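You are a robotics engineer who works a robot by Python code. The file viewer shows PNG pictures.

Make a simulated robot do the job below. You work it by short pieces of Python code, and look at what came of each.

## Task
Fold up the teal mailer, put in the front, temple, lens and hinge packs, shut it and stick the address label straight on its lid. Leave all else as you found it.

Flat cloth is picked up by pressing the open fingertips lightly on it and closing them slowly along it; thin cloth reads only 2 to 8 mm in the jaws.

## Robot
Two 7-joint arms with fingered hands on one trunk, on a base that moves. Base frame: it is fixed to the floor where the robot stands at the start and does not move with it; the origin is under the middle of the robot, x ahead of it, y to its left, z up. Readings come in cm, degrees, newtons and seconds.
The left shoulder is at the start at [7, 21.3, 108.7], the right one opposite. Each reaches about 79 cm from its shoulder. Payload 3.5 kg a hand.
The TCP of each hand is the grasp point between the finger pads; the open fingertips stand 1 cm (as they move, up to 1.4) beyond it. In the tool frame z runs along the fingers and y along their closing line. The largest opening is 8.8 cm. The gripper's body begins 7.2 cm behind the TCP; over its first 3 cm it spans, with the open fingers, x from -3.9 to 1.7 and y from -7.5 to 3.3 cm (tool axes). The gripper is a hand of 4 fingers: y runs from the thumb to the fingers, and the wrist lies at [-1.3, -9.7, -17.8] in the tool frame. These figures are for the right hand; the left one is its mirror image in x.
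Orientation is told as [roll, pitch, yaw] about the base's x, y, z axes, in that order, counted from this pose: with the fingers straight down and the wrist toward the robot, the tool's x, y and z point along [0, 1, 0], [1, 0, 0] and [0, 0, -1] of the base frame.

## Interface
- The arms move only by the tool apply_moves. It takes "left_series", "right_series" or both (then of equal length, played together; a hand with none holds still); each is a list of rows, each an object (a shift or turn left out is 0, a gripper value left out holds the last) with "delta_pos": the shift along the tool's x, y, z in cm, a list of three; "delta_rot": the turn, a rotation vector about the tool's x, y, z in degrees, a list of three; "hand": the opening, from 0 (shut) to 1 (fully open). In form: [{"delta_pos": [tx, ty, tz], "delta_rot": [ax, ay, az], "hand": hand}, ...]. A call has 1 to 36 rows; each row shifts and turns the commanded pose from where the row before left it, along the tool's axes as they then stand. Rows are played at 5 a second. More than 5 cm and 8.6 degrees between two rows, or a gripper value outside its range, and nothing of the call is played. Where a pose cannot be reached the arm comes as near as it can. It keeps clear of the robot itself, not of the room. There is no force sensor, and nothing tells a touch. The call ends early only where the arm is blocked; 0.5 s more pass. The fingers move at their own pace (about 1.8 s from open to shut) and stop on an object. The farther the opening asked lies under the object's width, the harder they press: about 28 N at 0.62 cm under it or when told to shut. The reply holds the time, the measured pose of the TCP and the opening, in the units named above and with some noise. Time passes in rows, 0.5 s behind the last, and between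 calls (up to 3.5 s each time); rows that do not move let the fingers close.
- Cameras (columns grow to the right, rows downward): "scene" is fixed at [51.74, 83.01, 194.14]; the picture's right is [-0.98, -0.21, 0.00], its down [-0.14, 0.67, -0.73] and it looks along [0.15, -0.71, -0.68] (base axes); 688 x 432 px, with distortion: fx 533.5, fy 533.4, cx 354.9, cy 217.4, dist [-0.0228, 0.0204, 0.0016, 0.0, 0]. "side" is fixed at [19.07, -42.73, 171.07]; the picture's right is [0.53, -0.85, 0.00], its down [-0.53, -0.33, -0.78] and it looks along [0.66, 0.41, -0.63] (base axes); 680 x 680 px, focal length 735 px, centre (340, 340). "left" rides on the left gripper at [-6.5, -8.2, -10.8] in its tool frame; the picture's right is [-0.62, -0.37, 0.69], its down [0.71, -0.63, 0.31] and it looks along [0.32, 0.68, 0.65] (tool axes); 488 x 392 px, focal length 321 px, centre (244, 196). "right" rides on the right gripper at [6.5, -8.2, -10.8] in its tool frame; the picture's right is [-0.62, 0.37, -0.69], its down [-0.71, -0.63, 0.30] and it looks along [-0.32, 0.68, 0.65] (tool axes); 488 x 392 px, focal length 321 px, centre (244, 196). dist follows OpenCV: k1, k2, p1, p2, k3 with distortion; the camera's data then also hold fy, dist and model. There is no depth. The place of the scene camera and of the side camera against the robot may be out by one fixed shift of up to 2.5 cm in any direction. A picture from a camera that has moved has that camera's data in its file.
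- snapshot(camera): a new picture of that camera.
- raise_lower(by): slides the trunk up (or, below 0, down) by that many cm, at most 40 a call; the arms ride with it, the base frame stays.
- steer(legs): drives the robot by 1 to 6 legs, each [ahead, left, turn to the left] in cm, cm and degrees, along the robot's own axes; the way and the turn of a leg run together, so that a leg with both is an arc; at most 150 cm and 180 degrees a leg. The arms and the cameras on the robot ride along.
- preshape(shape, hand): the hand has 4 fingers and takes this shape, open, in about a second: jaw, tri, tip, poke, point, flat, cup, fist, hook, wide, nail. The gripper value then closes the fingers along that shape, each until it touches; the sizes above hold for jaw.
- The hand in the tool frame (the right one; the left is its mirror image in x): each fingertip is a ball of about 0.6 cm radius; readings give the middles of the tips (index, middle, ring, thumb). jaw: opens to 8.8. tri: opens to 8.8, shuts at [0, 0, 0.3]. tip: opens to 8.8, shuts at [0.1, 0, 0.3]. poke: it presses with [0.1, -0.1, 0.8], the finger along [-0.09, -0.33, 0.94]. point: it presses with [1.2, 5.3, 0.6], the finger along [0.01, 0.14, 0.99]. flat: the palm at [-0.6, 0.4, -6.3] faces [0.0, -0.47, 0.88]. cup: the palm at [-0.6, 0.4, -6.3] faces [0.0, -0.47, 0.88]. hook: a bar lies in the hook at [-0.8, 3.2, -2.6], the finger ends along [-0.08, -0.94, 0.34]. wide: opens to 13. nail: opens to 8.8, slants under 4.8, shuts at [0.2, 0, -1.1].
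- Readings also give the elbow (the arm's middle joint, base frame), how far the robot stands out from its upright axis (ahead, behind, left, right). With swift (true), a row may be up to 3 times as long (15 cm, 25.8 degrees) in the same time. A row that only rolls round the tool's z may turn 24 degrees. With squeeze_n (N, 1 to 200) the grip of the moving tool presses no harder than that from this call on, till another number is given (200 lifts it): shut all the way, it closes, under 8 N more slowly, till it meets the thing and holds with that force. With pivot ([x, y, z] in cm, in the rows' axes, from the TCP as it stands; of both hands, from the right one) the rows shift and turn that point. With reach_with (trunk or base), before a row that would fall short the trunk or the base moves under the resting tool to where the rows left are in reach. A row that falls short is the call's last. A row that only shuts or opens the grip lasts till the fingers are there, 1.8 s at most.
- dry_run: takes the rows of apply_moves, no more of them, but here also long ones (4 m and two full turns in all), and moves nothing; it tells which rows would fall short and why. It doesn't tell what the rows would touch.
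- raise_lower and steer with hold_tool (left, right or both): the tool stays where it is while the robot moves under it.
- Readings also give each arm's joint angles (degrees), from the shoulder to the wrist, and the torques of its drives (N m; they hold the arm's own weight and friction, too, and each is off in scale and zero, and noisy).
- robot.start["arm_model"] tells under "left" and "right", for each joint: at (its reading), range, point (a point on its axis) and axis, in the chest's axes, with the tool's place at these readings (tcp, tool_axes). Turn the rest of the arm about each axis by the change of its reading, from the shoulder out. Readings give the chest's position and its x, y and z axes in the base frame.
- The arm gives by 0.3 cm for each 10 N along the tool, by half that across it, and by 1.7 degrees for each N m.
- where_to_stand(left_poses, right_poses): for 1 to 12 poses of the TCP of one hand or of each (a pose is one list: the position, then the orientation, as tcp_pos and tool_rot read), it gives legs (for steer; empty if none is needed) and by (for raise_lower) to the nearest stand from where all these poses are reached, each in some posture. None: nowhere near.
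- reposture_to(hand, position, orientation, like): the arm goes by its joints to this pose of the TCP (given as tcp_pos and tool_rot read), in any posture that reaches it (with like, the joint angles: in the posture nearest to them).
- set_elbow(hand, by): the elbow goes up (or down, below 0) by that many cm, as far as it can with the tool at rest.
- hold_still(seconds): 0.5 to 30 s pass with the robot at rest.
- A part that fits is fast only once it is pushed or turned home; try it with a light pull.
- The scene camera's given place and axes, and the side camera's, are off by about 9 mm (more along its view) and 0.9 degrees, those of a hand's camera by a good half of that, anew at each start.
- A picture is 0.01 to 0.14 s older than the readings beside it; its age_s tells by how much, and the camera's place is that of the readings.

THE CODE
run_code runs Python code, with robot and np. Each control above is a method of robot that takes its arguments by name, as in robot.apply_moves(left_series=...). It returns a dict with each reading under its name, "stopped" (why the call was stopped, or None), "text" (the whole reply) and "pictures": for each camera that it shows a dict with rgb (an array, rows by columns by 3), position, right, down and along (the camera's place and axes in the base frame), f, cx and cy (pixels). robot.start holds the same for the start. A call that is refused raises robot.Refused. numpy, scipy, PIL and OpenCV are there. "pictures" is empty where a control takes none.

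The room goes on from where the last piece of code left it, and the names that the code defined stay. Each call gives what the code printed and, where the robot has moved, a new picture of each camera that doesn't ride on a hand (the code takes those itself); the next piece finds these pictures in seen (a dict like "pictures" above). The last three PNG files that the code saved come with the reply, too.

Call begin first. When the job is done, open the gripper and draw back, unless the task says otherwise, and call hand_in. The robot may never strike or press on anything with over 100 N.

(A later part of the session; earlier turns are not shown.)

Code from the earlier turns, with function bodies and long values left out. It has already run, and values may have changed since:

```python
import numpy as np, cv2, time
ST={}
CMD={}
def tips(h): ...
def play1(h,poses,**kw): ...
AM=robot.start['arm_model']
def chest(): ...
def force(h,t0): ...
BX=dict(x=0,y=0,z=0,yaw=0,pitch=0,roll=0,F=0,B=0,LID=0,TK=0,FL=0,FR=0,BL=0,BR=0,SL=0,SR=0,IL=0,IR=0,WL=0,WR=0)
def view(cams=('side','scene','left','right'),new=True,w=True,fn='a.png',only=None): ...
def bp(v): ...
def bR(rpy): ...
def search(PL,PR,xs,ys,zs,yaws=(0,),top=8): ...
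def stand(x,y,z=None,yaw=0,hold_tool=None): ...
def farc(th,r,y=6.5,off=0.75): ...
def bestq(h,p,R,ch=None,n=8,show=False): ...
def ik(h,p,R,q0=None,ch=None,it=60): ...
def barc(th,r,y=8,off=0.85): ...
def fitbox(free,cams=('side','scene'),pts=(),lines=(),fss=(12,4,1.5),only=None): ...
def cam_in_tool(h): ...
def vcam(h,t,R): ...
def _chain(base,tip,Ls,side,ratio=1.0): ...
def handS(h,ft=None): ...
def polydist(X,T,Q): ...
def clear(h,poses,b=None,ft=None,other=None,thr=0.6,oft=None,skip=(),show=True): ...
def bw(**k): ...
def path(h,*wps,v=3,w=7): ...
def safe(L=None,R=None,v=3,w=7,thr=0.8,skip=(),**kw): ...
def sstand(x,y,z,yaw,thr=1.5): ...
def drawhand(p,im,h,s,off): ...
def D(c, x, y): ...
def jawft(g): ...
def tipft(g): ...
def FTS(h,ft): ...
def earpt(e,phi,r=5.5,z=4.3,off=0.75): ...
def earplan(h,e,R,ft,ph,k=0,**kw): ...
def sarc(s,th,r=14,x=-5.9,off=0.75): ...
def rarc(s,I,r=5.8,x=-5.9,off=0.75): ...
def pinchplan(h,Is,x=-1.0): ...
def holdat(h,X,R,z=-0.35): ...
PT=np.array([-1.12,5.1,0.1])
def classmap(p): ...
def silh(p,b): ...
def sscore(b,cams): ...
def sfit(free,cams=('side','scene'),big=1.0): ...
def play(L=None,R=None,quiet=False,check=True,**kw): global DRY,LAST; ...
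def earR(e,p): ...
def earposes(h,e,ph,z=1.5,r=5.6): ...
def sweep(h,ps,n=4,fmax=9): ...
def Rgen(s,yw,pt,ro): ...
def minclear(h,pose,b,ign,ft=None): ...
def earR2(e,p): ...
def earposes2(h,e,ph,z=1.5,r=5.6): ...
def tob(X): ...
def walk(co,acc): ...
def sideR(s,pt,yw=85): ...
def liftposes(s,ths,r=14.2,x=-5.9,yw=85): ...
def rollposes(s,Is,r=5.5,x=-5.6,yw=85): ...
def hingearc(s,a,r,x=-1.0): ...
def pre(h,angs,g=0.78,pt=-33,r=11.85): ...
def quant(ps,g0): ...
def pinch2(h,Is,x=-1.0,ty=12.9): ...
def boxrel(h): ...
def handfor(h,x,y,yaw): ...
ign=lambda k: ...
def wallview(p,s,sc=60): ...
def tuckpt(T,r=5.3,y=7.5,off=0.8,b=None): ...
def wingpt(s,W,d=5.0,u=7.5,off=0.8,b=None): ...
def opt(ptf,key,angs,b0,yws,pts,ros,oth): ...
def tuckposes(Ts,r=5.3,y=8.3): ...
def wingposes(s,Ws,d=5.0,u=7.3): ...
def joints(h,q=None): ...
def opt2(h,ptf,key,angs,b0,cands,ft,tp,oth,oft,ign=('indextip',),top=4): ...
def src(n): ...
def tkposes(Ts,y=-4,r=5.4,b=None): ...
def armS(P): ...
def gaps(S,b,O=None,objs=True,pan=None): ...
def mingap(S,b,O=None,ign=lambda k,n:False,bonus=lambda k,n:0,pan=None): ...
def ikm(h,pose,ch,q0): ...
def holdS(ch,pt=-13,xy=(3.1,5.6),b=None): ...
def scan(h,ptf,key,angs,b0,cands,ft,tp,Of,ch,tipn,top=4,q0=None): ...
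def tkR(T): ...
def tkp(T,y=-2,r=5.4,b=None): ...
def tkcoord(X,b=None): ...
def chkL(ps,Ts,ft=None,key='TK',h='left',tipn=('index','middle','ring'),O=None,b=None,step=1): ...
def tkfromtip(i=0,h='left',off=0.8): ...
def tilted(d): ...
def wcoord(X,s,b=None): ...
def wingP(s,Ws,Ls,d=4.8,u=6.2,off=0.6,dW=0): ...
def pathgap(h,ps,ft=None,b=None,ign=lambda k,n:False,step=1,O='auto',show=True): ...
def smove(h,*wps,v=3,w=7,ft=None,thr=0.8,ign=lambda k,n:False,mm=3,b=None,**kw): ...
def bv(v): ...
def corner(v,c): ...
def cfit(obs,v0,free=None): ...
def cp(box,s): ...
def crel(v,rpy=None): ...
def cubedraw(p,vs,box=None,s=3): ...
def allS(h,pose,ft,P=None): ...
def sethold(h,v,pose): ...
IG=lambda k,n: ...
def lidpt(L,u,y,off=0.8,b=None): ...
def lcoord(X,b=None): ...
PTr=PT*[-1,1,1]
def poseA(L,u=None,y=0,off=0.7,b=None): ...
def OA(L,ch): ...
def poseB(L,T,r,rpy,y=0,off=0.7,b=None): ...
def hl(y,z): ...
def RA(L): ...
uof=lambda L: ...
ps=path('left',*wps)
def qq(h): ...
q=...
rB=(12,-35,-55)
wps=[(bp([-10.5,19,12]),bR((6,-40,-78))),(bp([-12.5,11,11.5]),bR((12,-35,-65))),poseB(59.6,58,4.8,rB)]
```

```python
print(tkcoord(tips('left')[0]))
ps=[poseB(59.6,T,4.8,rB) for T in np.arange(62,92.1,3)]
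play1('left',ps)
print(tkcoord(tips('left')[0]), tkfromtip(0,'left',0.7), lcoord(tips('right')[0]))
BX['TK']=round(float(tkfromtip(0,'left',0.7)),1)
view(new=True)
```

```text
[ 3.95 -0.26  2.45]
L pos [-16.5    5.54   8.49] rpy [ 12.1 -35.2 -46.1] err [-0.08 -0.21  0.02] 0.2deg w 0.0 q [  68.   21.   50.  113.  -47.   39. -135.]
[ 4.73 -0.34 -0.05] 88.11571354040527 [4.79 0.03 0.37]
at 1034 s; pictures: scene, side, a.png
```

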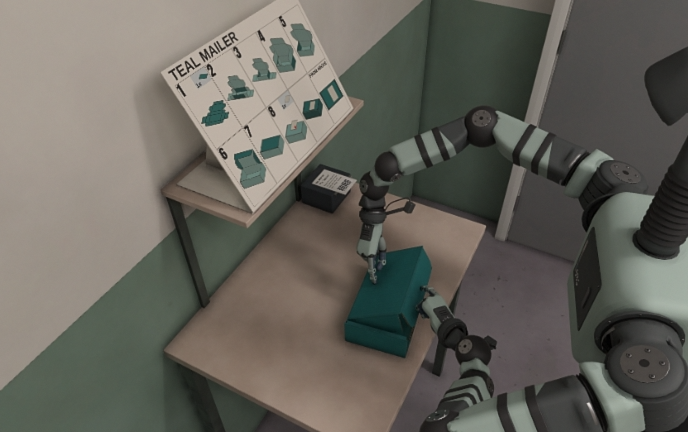

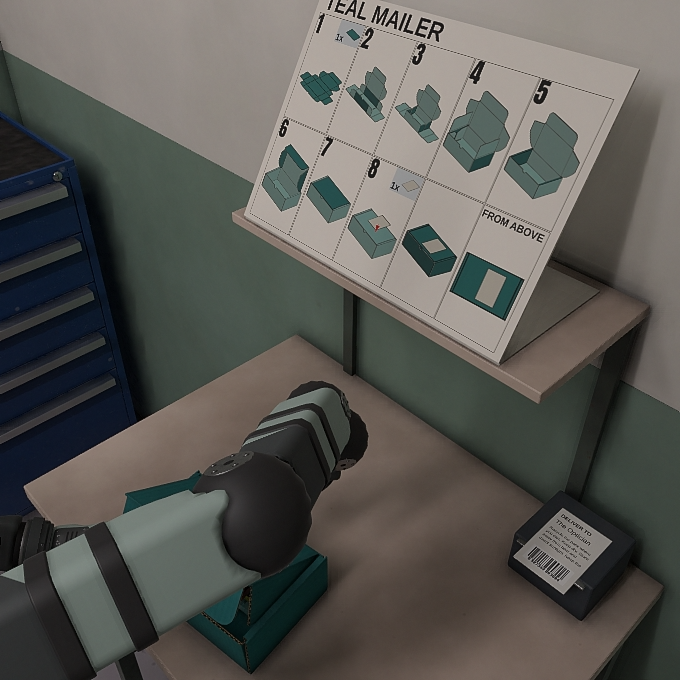

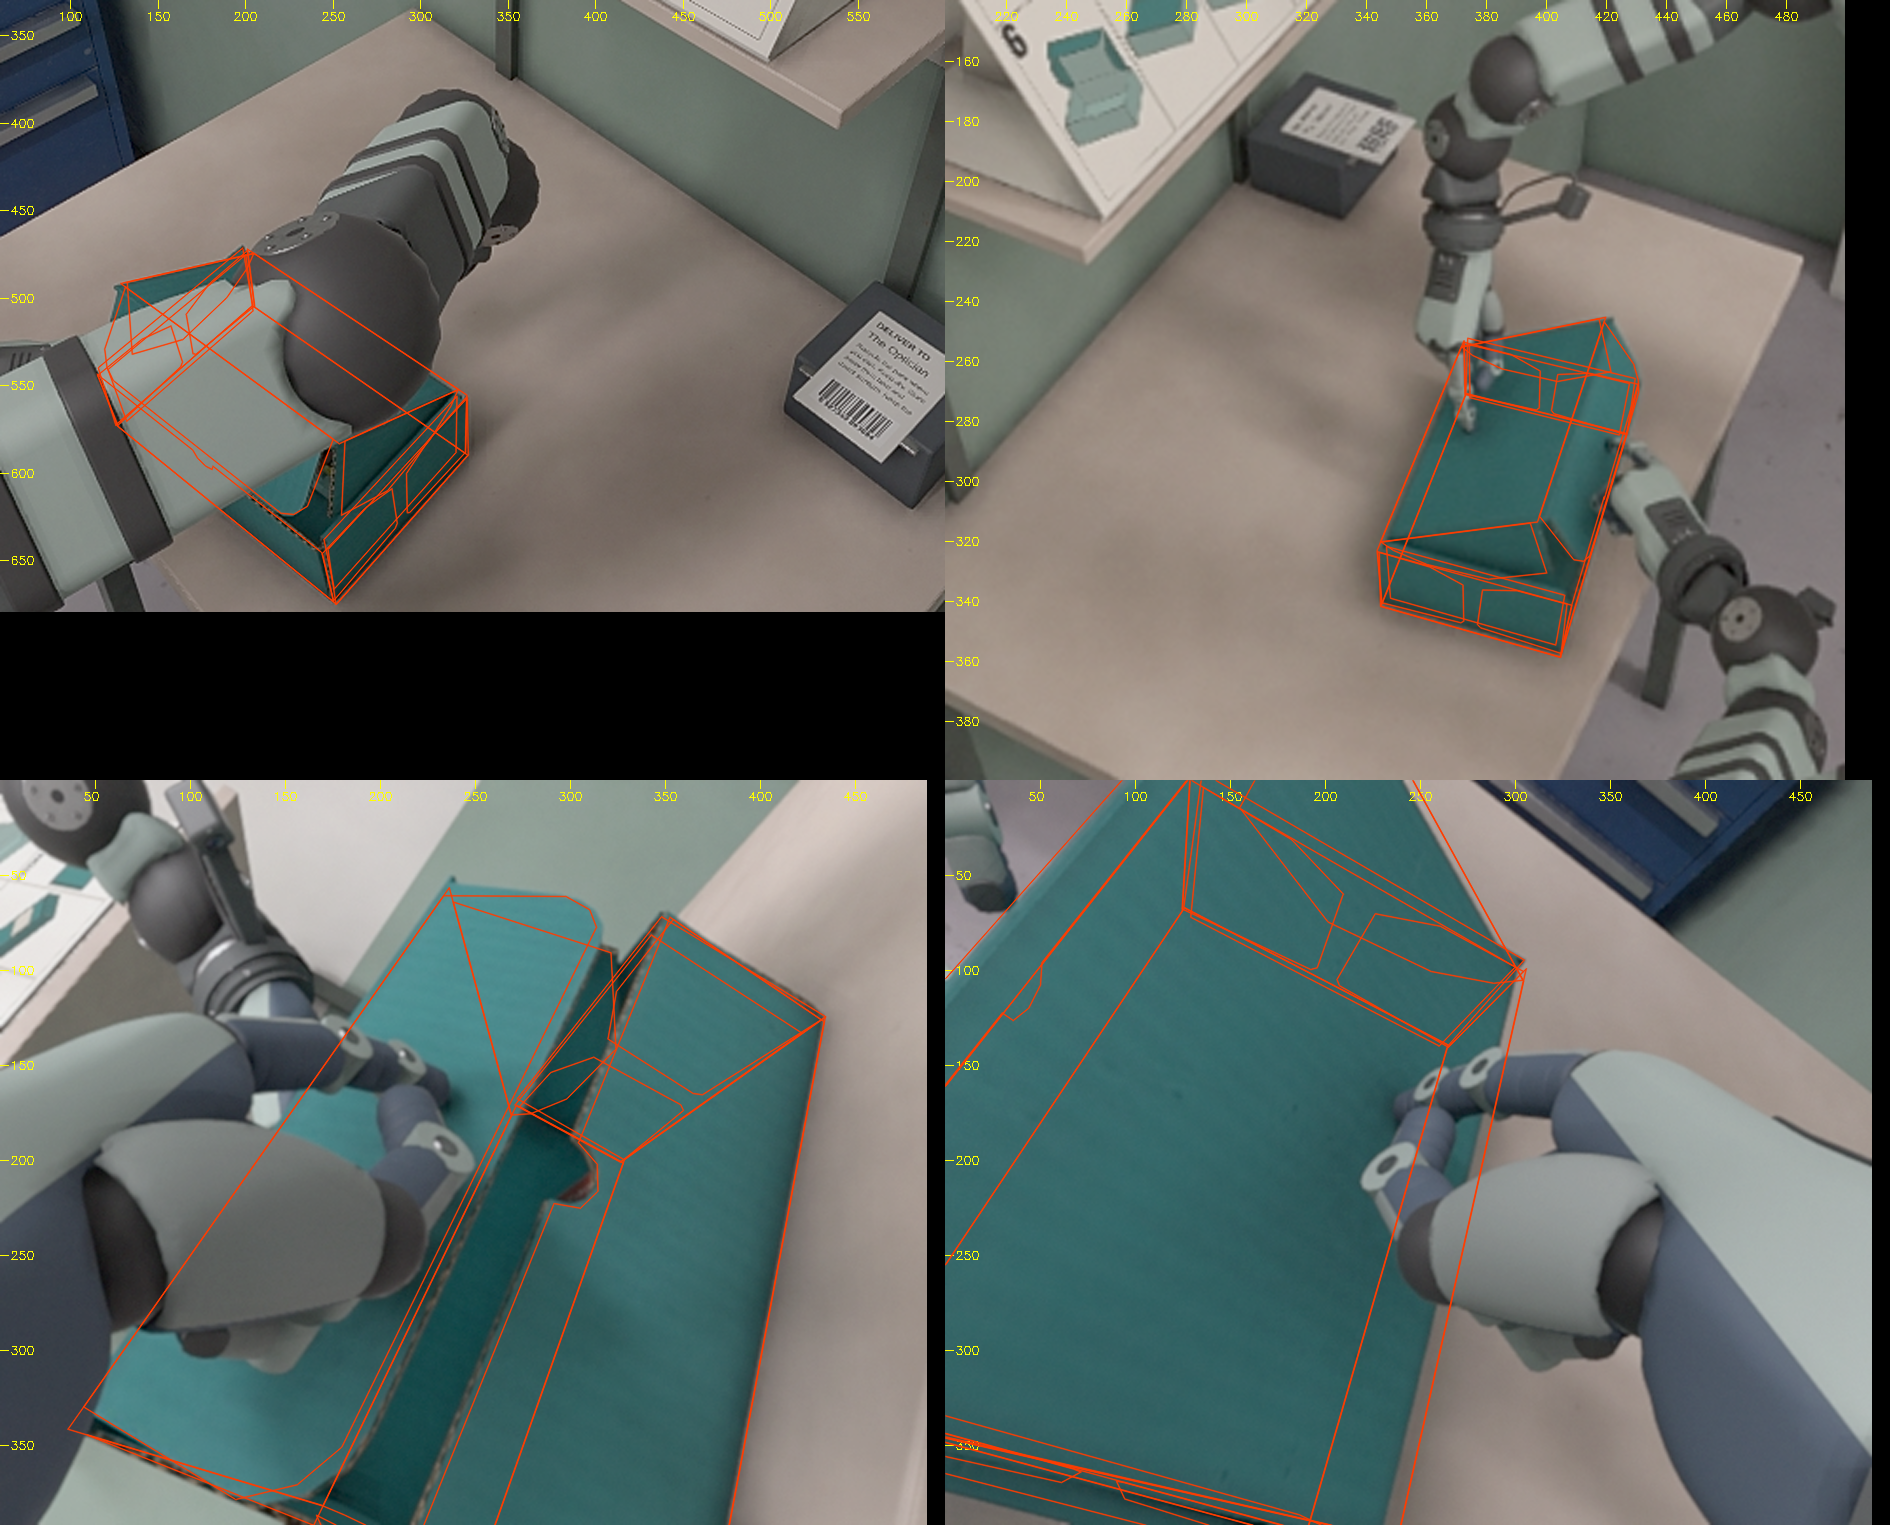

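```python
ps=[poseB(60.5,T,4.8,rB) for T in np.arange(93,110.1,2.8)]
play1('left',ps)
print(tkcoord(tips('left')[0]), tkfromtip(0,'left',0.7), lcoord(tips('right')[0]))
BX['TK']=round(float(tkfromtip(0,'left',0.7)),1)
view(new=True)
sfit(['x','y','yaw','LID','TK'],cams=('side','scene','left'),big=0.5)
view(new=False)
print(np.round(tob(tuckpt(BX['TK'],r=6.7,y=0,off=0)),2))
```

```text
L pos [-15.25   5.53   7.68] rpy [ 12.2 -35.2 -46.2] err [-0.06 -0.42  0.18] 0.3deg w 8.07 q [  68.   21.   50.  110.  -45.   37. -131.]
[ 4.84 -0.39 -0.97] 107.58519077592409 [4.87 0.05 0.47]
{'x': -6.45, 'y': 3.06, 'yaw': 9.51, 'LID': 61.05, 'TK': 93.9}
[-7.74  0.    8.63]
at 1036 s; pictures: scene, side, a.png
```

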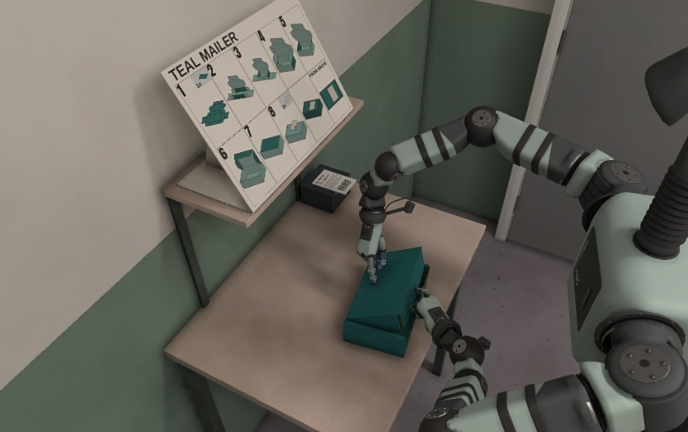

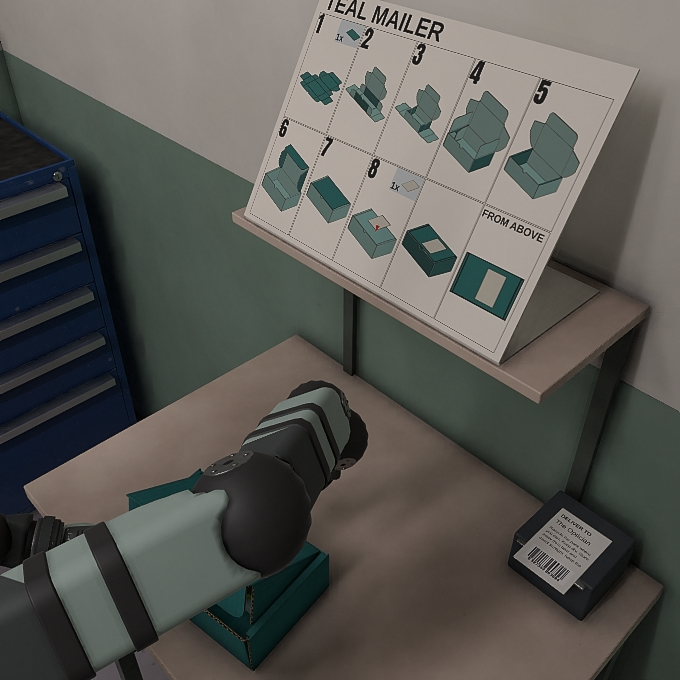

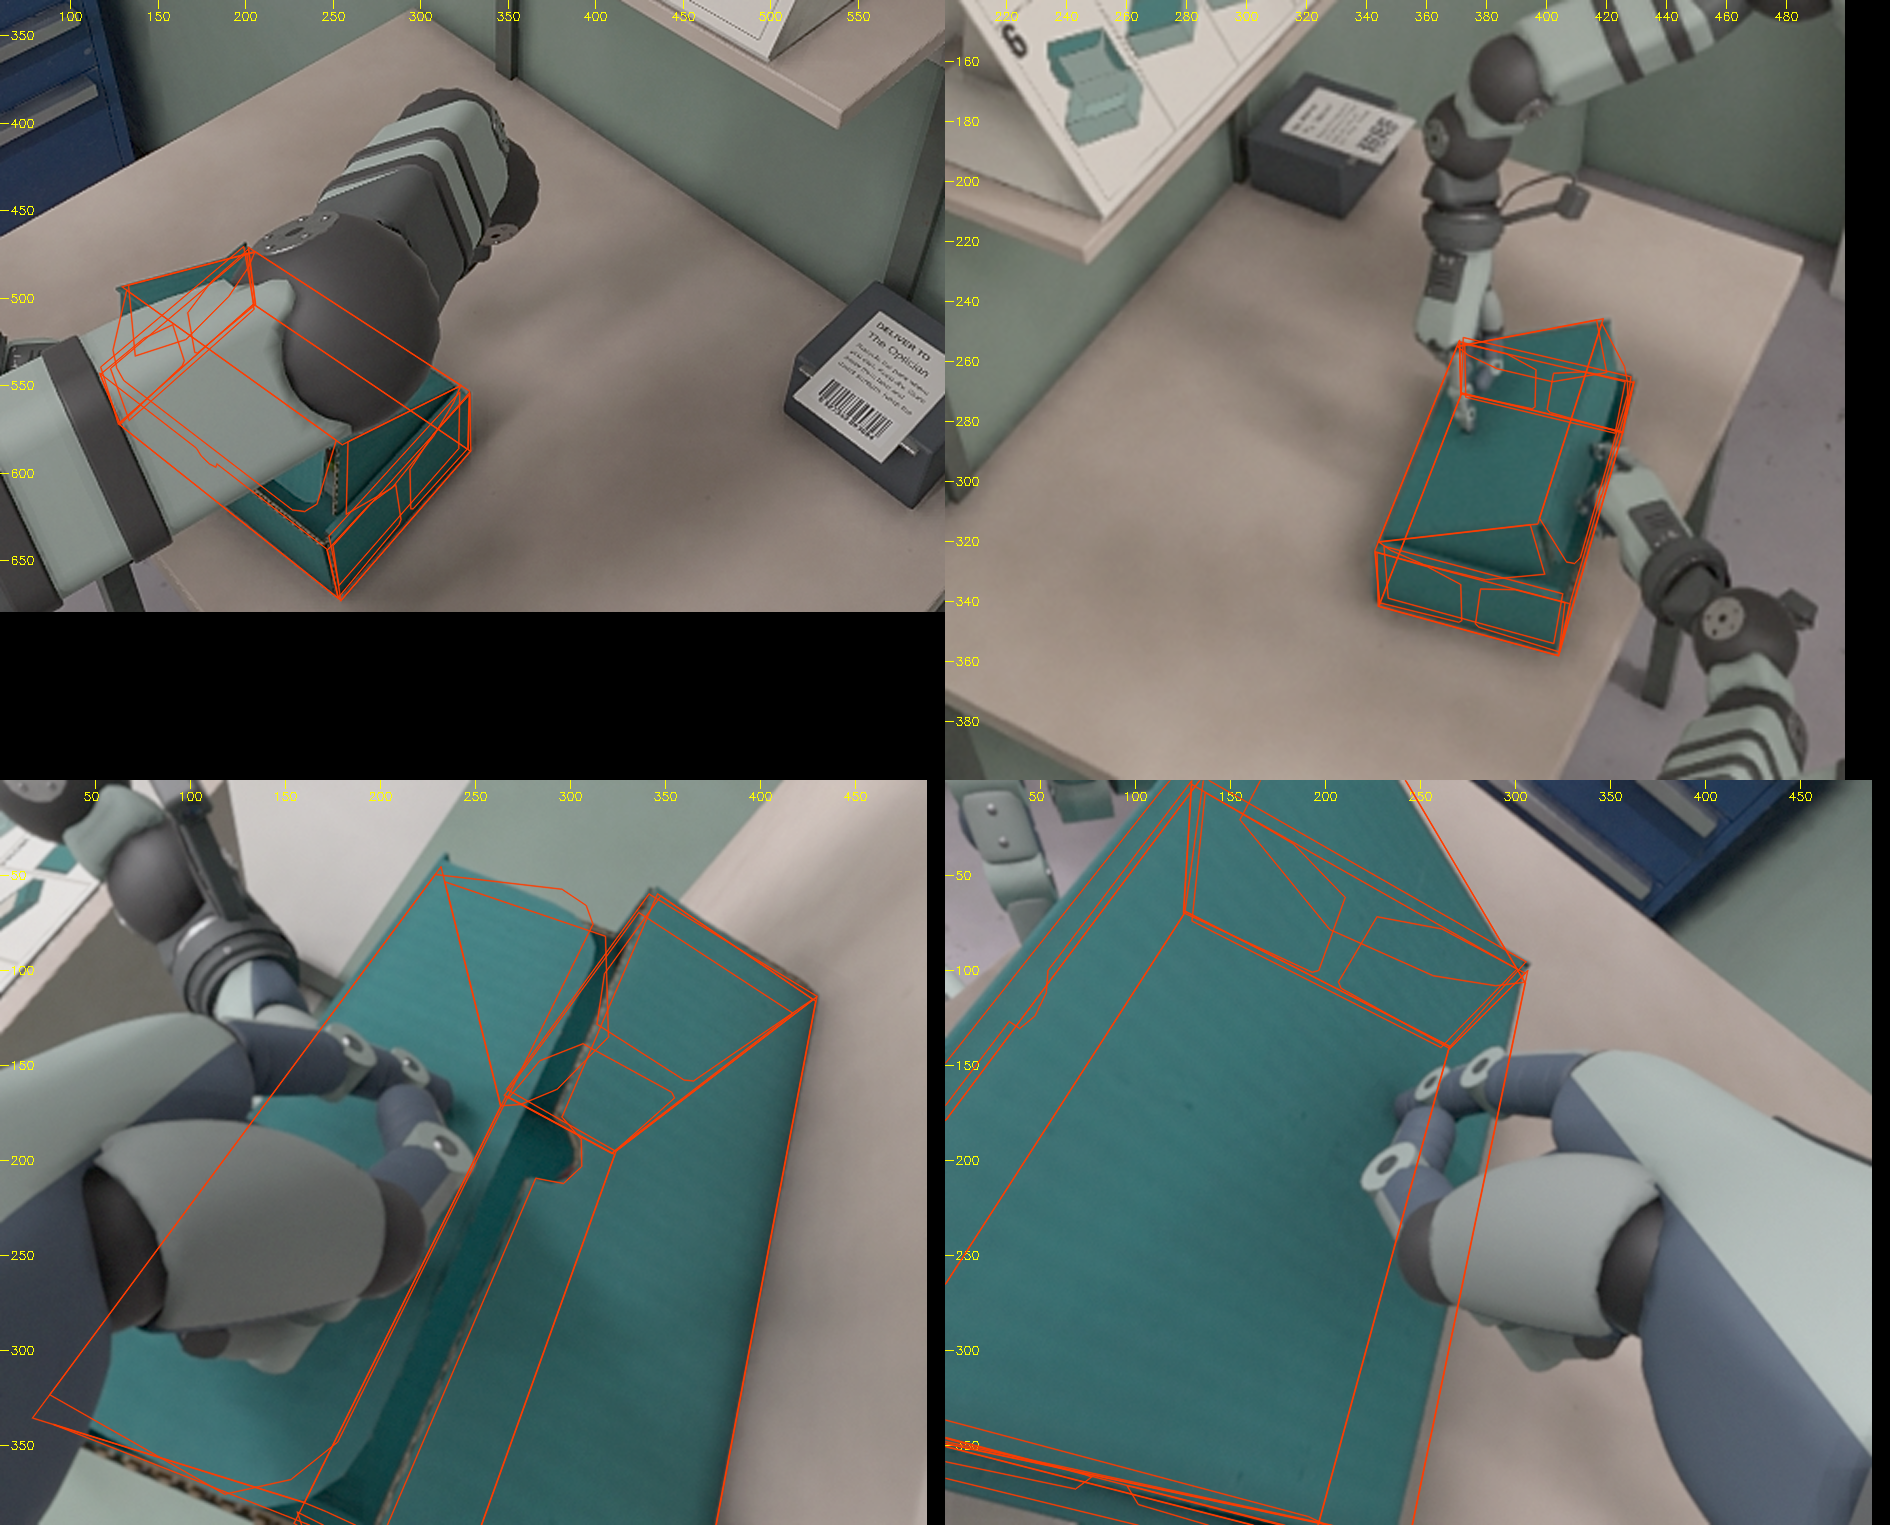

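```python
print(tkfromtip(0,'left',0.7))
BX['TK']=104
sfit(['LID','TK'],cams=('side','left'),big=0.25)
print(np.round(tob(tuckpt(BX['TK'],r=6.7,y=0,off=0)),2), tkcoord(tips('left')[0]), [np.round(tob(t),1) for t in tips('left')])
view(new=False)
```

```text
104.04635486429723
{'LID': 60.75, 'TK': 90.25}
[-8.1   0.    8.92] [ 4.76 -0.31 -0.45] [array([-6.7, -0.3, 10.3]), array([-10.3,   6.5,  11.3]), array([-9.7,  7.6, 11.8]), array([-9.1,  1.9, 10.7])]
at 1036 s; pictures: a.png
```

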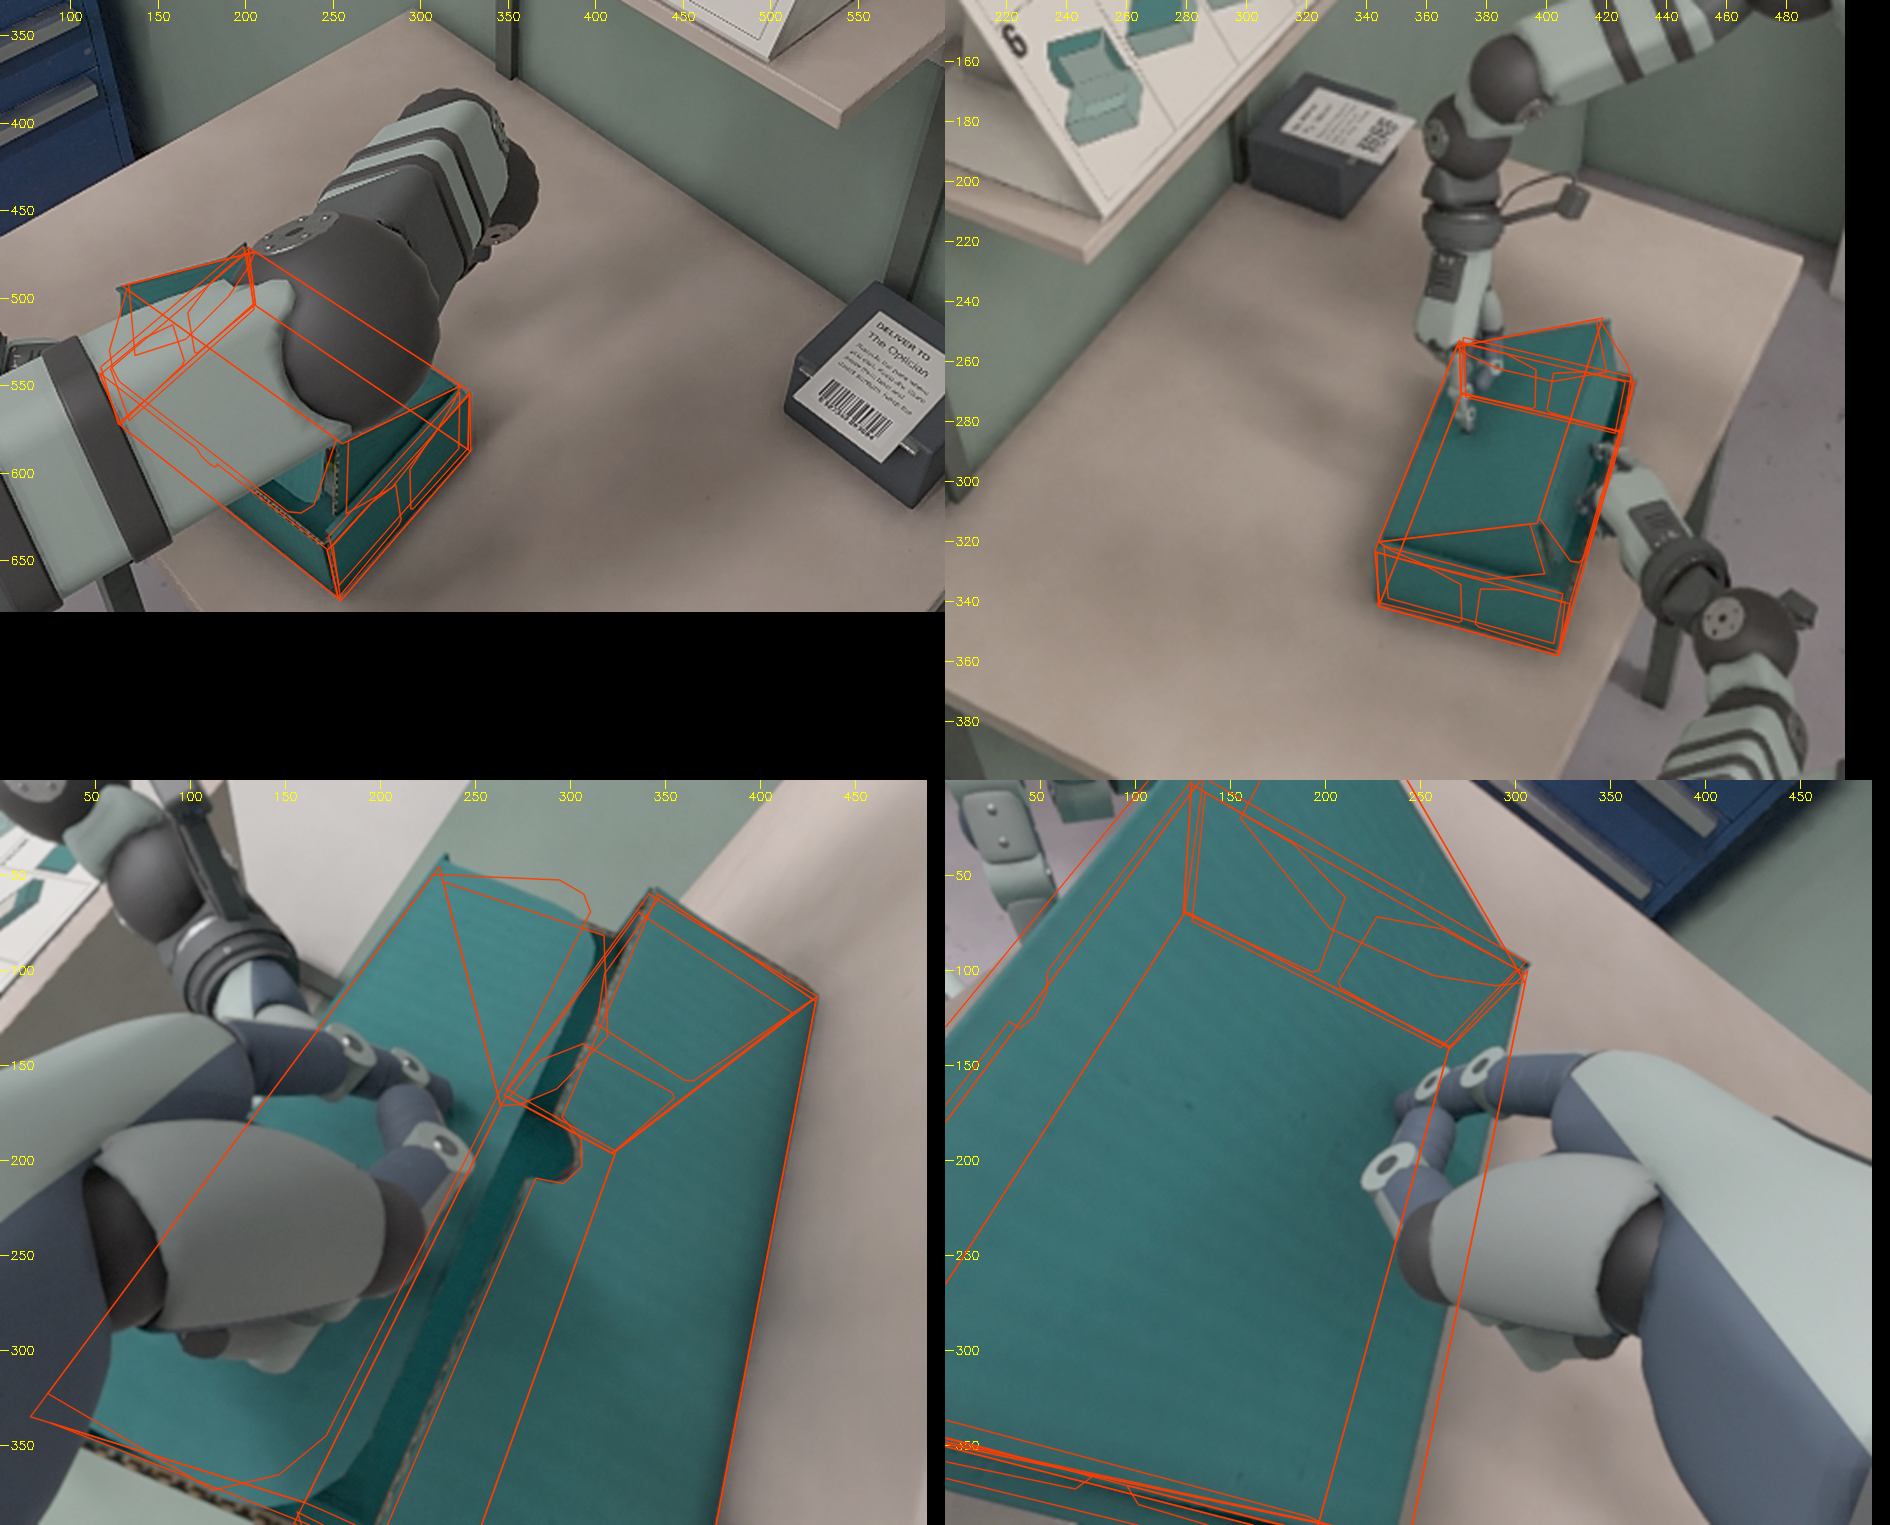

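```python
BX['TK']=106; BX['LID']=61
print(np.round(tob(tuckpt(BX['TK'],r=6.7,y=0,off=0)),2))
view(new=False)
```

```text
[-6.42 -0.    8.13]
at 1036 s; pictures: a.png
```

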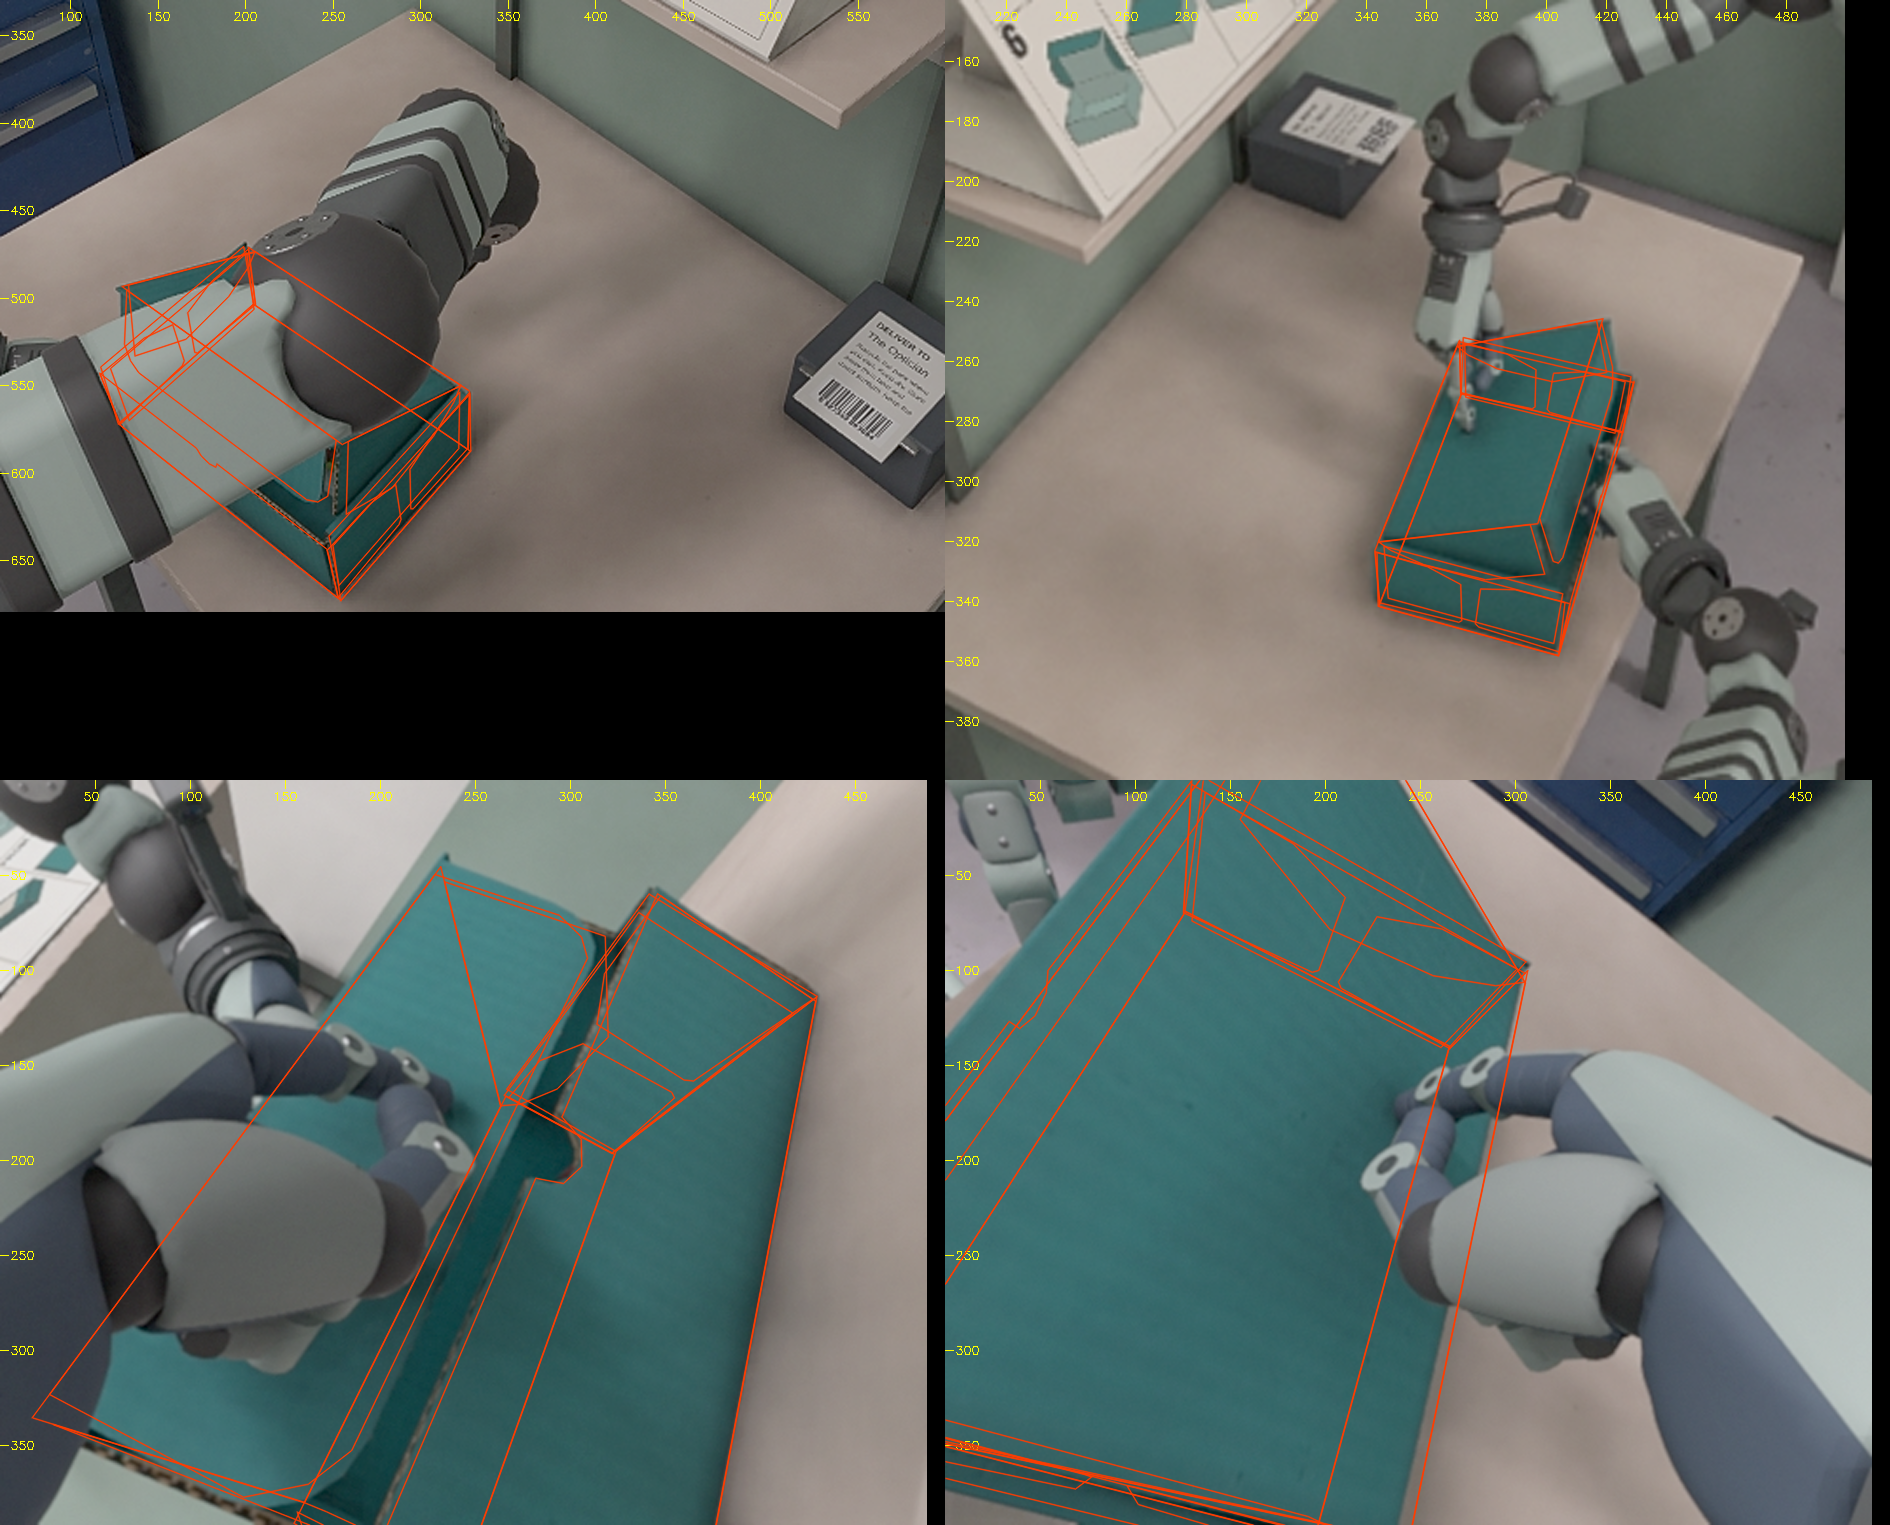

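```python
print(lcoord(tips('right')[0]), lcoord(CMD['right'][0]+CMD['right'][1]@PTr), tkcoord(CMD['left'][0]+CMD['left'][1]@PT))
Ls=np.linspace(61.5,68,8)
uR=5.2
PR=[poseA(L+3.6,u=uR,off=0.6) for L in Ls]
PL=[poseB(L,107,4.8-0.06*i,rB) for i,L in enumerate(Ls)]
print(np.round(PR[0][0]-CMD['right'][0],2),np.round(PL[0][0]-CMD['left'][0],2))
q=qq('left')
for L,pz,pr in zip(Ls,PL,PR):
    q,m,P=ikm('left',pz[:2],chest(),q)
    g=mingap(allS('left',pz[:2],'point',P),dict(BX,TK=105,LID=L),None,ign=lambda k,n:IG(k,n) or k=='TK')
    print(L,round(m),g)
```

```text
[5.09 0.03 0.44] [ 5.24 -0.06  0.2 ] [4.78 0.08 0.66]
[0.01 0.06 0.01] [-0.02 -0.1  -0.16]
61.5 35 (1.94, ('F', 'thumb'))
62.42857142857143 35 (1.85, ('F', 'thumb'))
63.357142857142854 35 (1.76, ('F', 'thumb'))
64.28571428571429 36 (1.69, ('F', 'thumb'))
65.21428571428571 36 (1.62, ('F', 'thumb'))
66.14285714285714 36 (1.56, ('F', 'thumb'))
67.07142857142857 36 (1.51, ('F', 'middle'))
68.0 36 (1.34, ('F', 'middle'))
at 1036 s; pictures: none, as the robot has not moved
```

```python
play(L=PL,R=PR)
BX['LID']=68
print(tkfromtip(0,'left',0.7), lcoord(tips('right')[0]))
view(new=True)
```

```text
L pos [-15.32   5.58   6.1 ] rpy [ 12.3 -35.1 -46. ] err [ 0.06 -0.24 -0.02] 0.4deg w 0.0 q [  65.   20.   51.  108.  -46.   36. -133.]
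R pos [-2.8  -1.61 10.27] rpy [13.7  9.9 81.2] err [ 0.26 -0.02  0.04] 0.6deg w 8.06 q [ 100.   36.   54.   76.   39.  -36. -101.]
104.94067478555976 [4.99 0.25 0.58]
at 1038 s; pictures: scene, side, a.png
```

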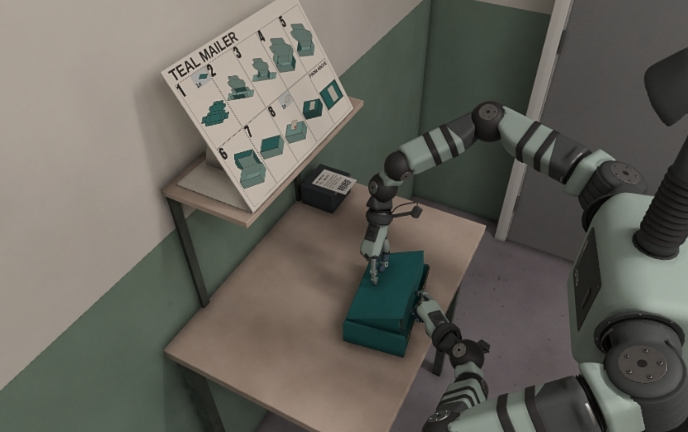

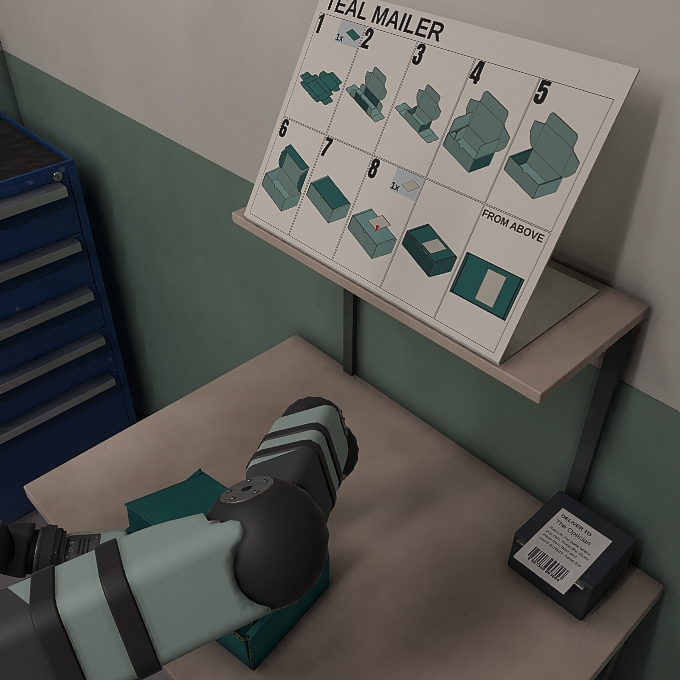

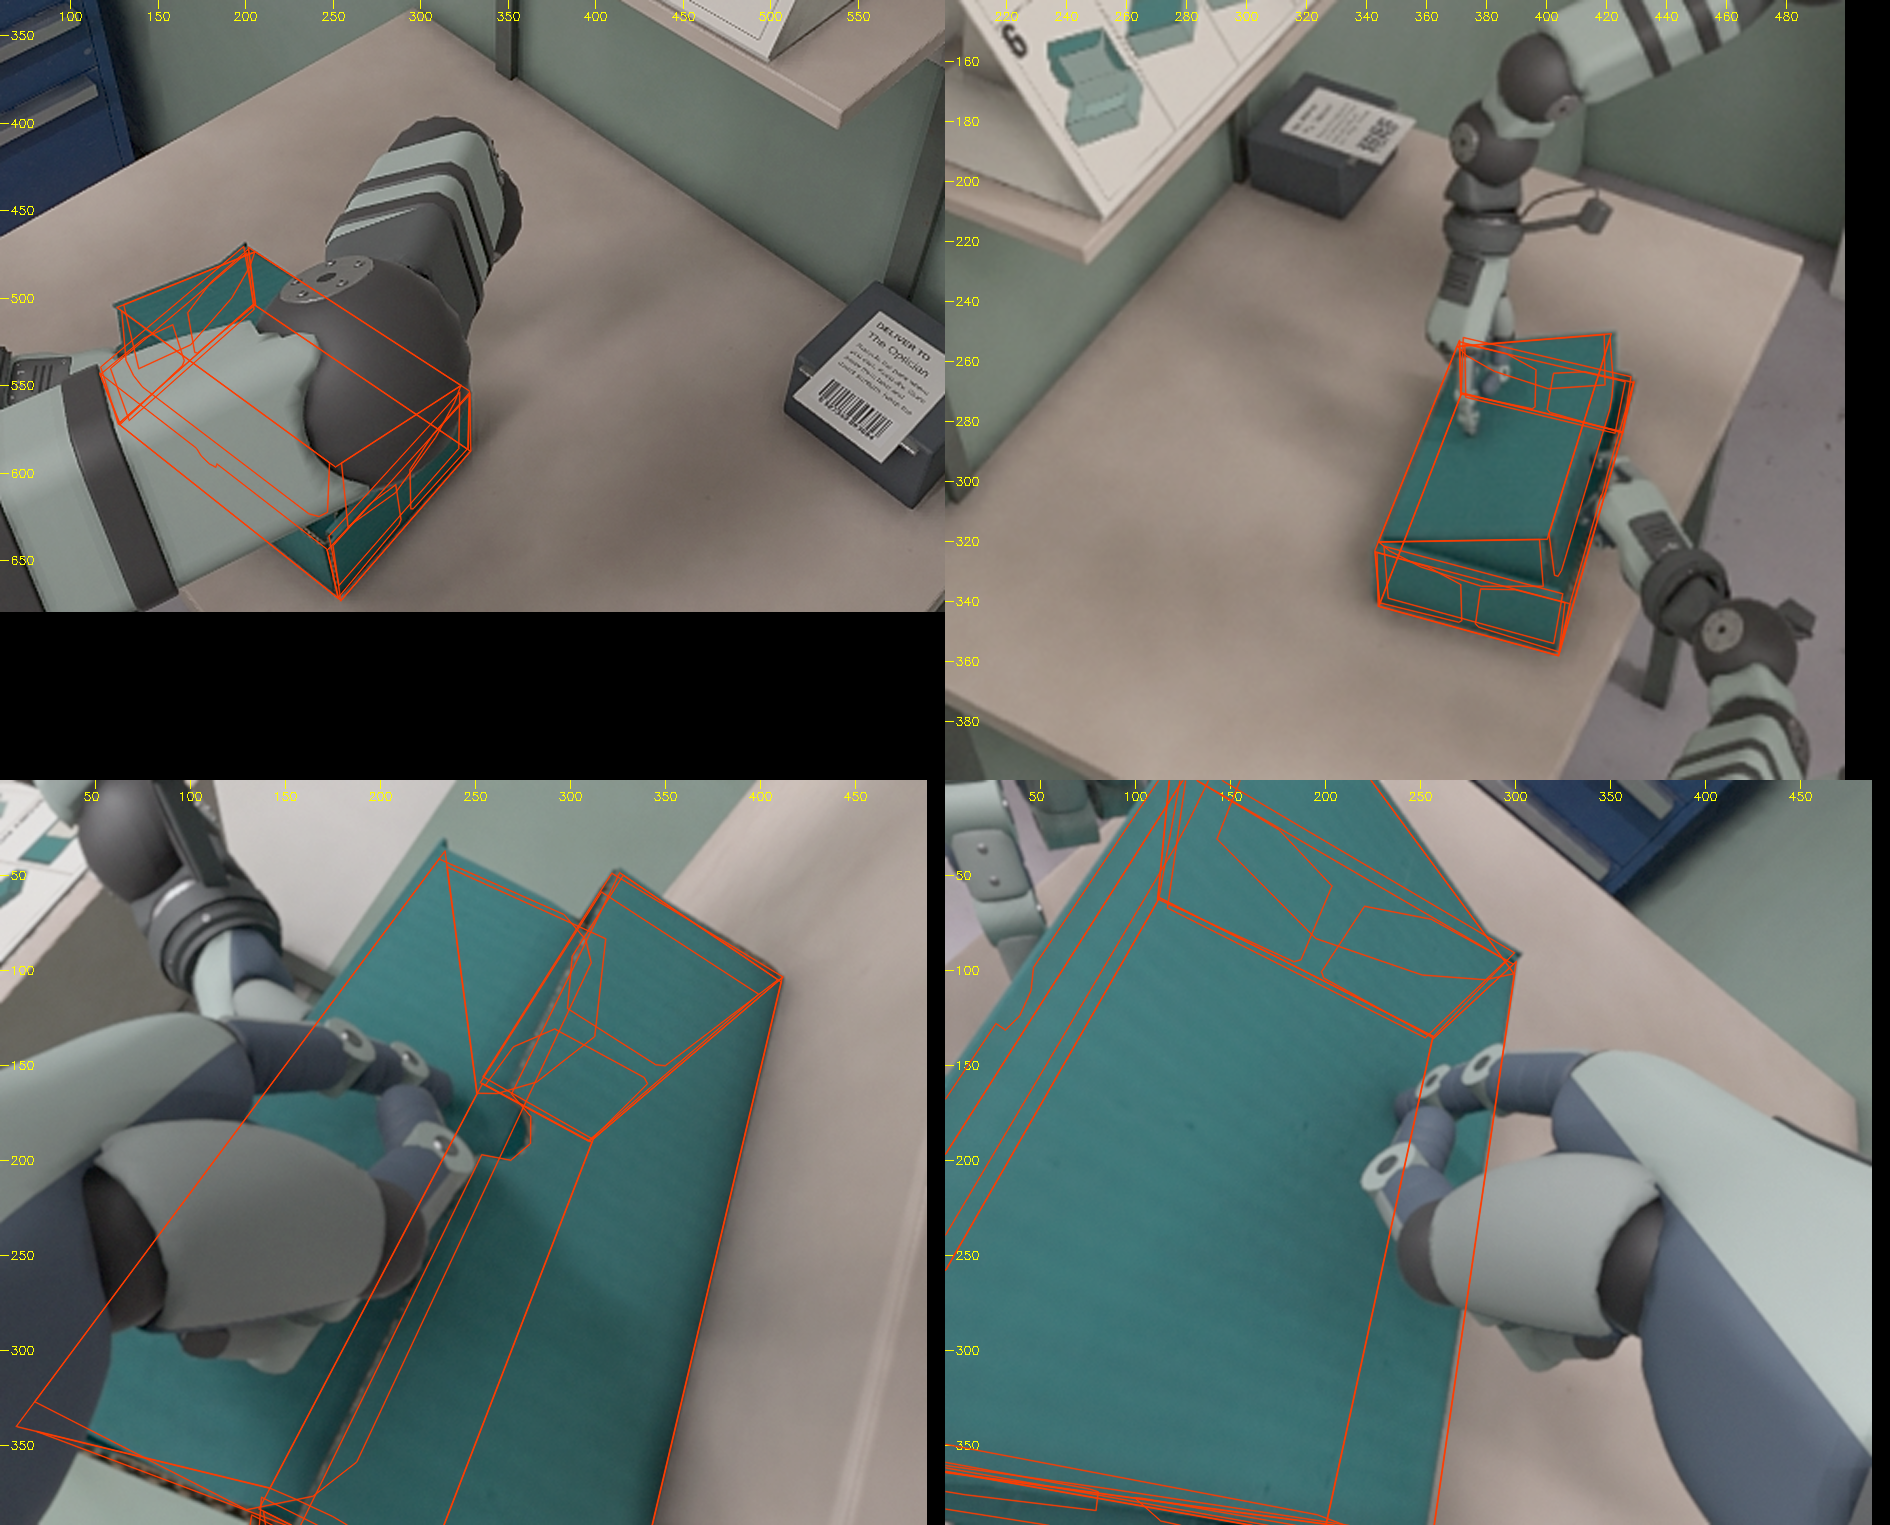

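```python
Ls=np.linspace(69,73.5,6)
PR=[poseA(L+3.6,u=uR,off=0.6) for L in Ls]
PL=[poseB(L,106-1.3*i,4.2-0.23*i,rB) for i,L in enumerate(Ls)]
q=qq('left'); ok=True
for L,pz,pr in zip(Ls,PL,PR):
    q,m,P=ikm('left',pz[:2],chest(),q)
    g=mingap(allS('left',pz[:2],'point',P),dict(BX,TK=100,LID=L),None,ign=lambda k,n:IG(k,n) or k in('TK','LID'))
    print(L,round(m),g); ok&=g[0]>0.6
assert ok
play(L=PL,R=PR)
BX['LID']=73.5; BX['TK']=96
p,R=CMD['left'][:2]
play1('left',[(p+bv([-d,0.3*d,0.2*d]),R) for d in (0.4,0.8,1.3,2,2.8)])
view(new=True)
```

```text
69.0 37 (1.31, ('F', 'middle'))
69.9 36 (1.33, ('F', 'indextip'))
70.8 36 (1.32, ('F', 'indextip'))
71.7 36 (1.31, ('F', 'indextip'))
72.6 35 (1.31, ('F', 'indextip'))
73.5 35 (1.3, ('F', 'indextip'))
L pos [-15.77   5.39   6.23] rpy [ 12.2 -35.  -45.9] err [ 0.05 -0.35  0.05] 0.3deg w 8.09 q [  65.   20.   50.  108.  -47.   36. -134.]
R pos [-3.19 -1.75 10.01] rpy [11.4  8.6 79.1] err [ 0.25 -0.12  0.28] 0.9deg w 8.06 q [100.  40.  55.  81.  37. -30. -99.]
L pos [-18.53   5.74   6.66] rpy [ 12.1 -35.  -45.6] err [ 0.19 -0.37 -0.08] 0.1deg w 8.09 q [  63.   21.   48.  113.  -53.   38. -141.]
at 1041 s; pictures: scene, side, a.png
```

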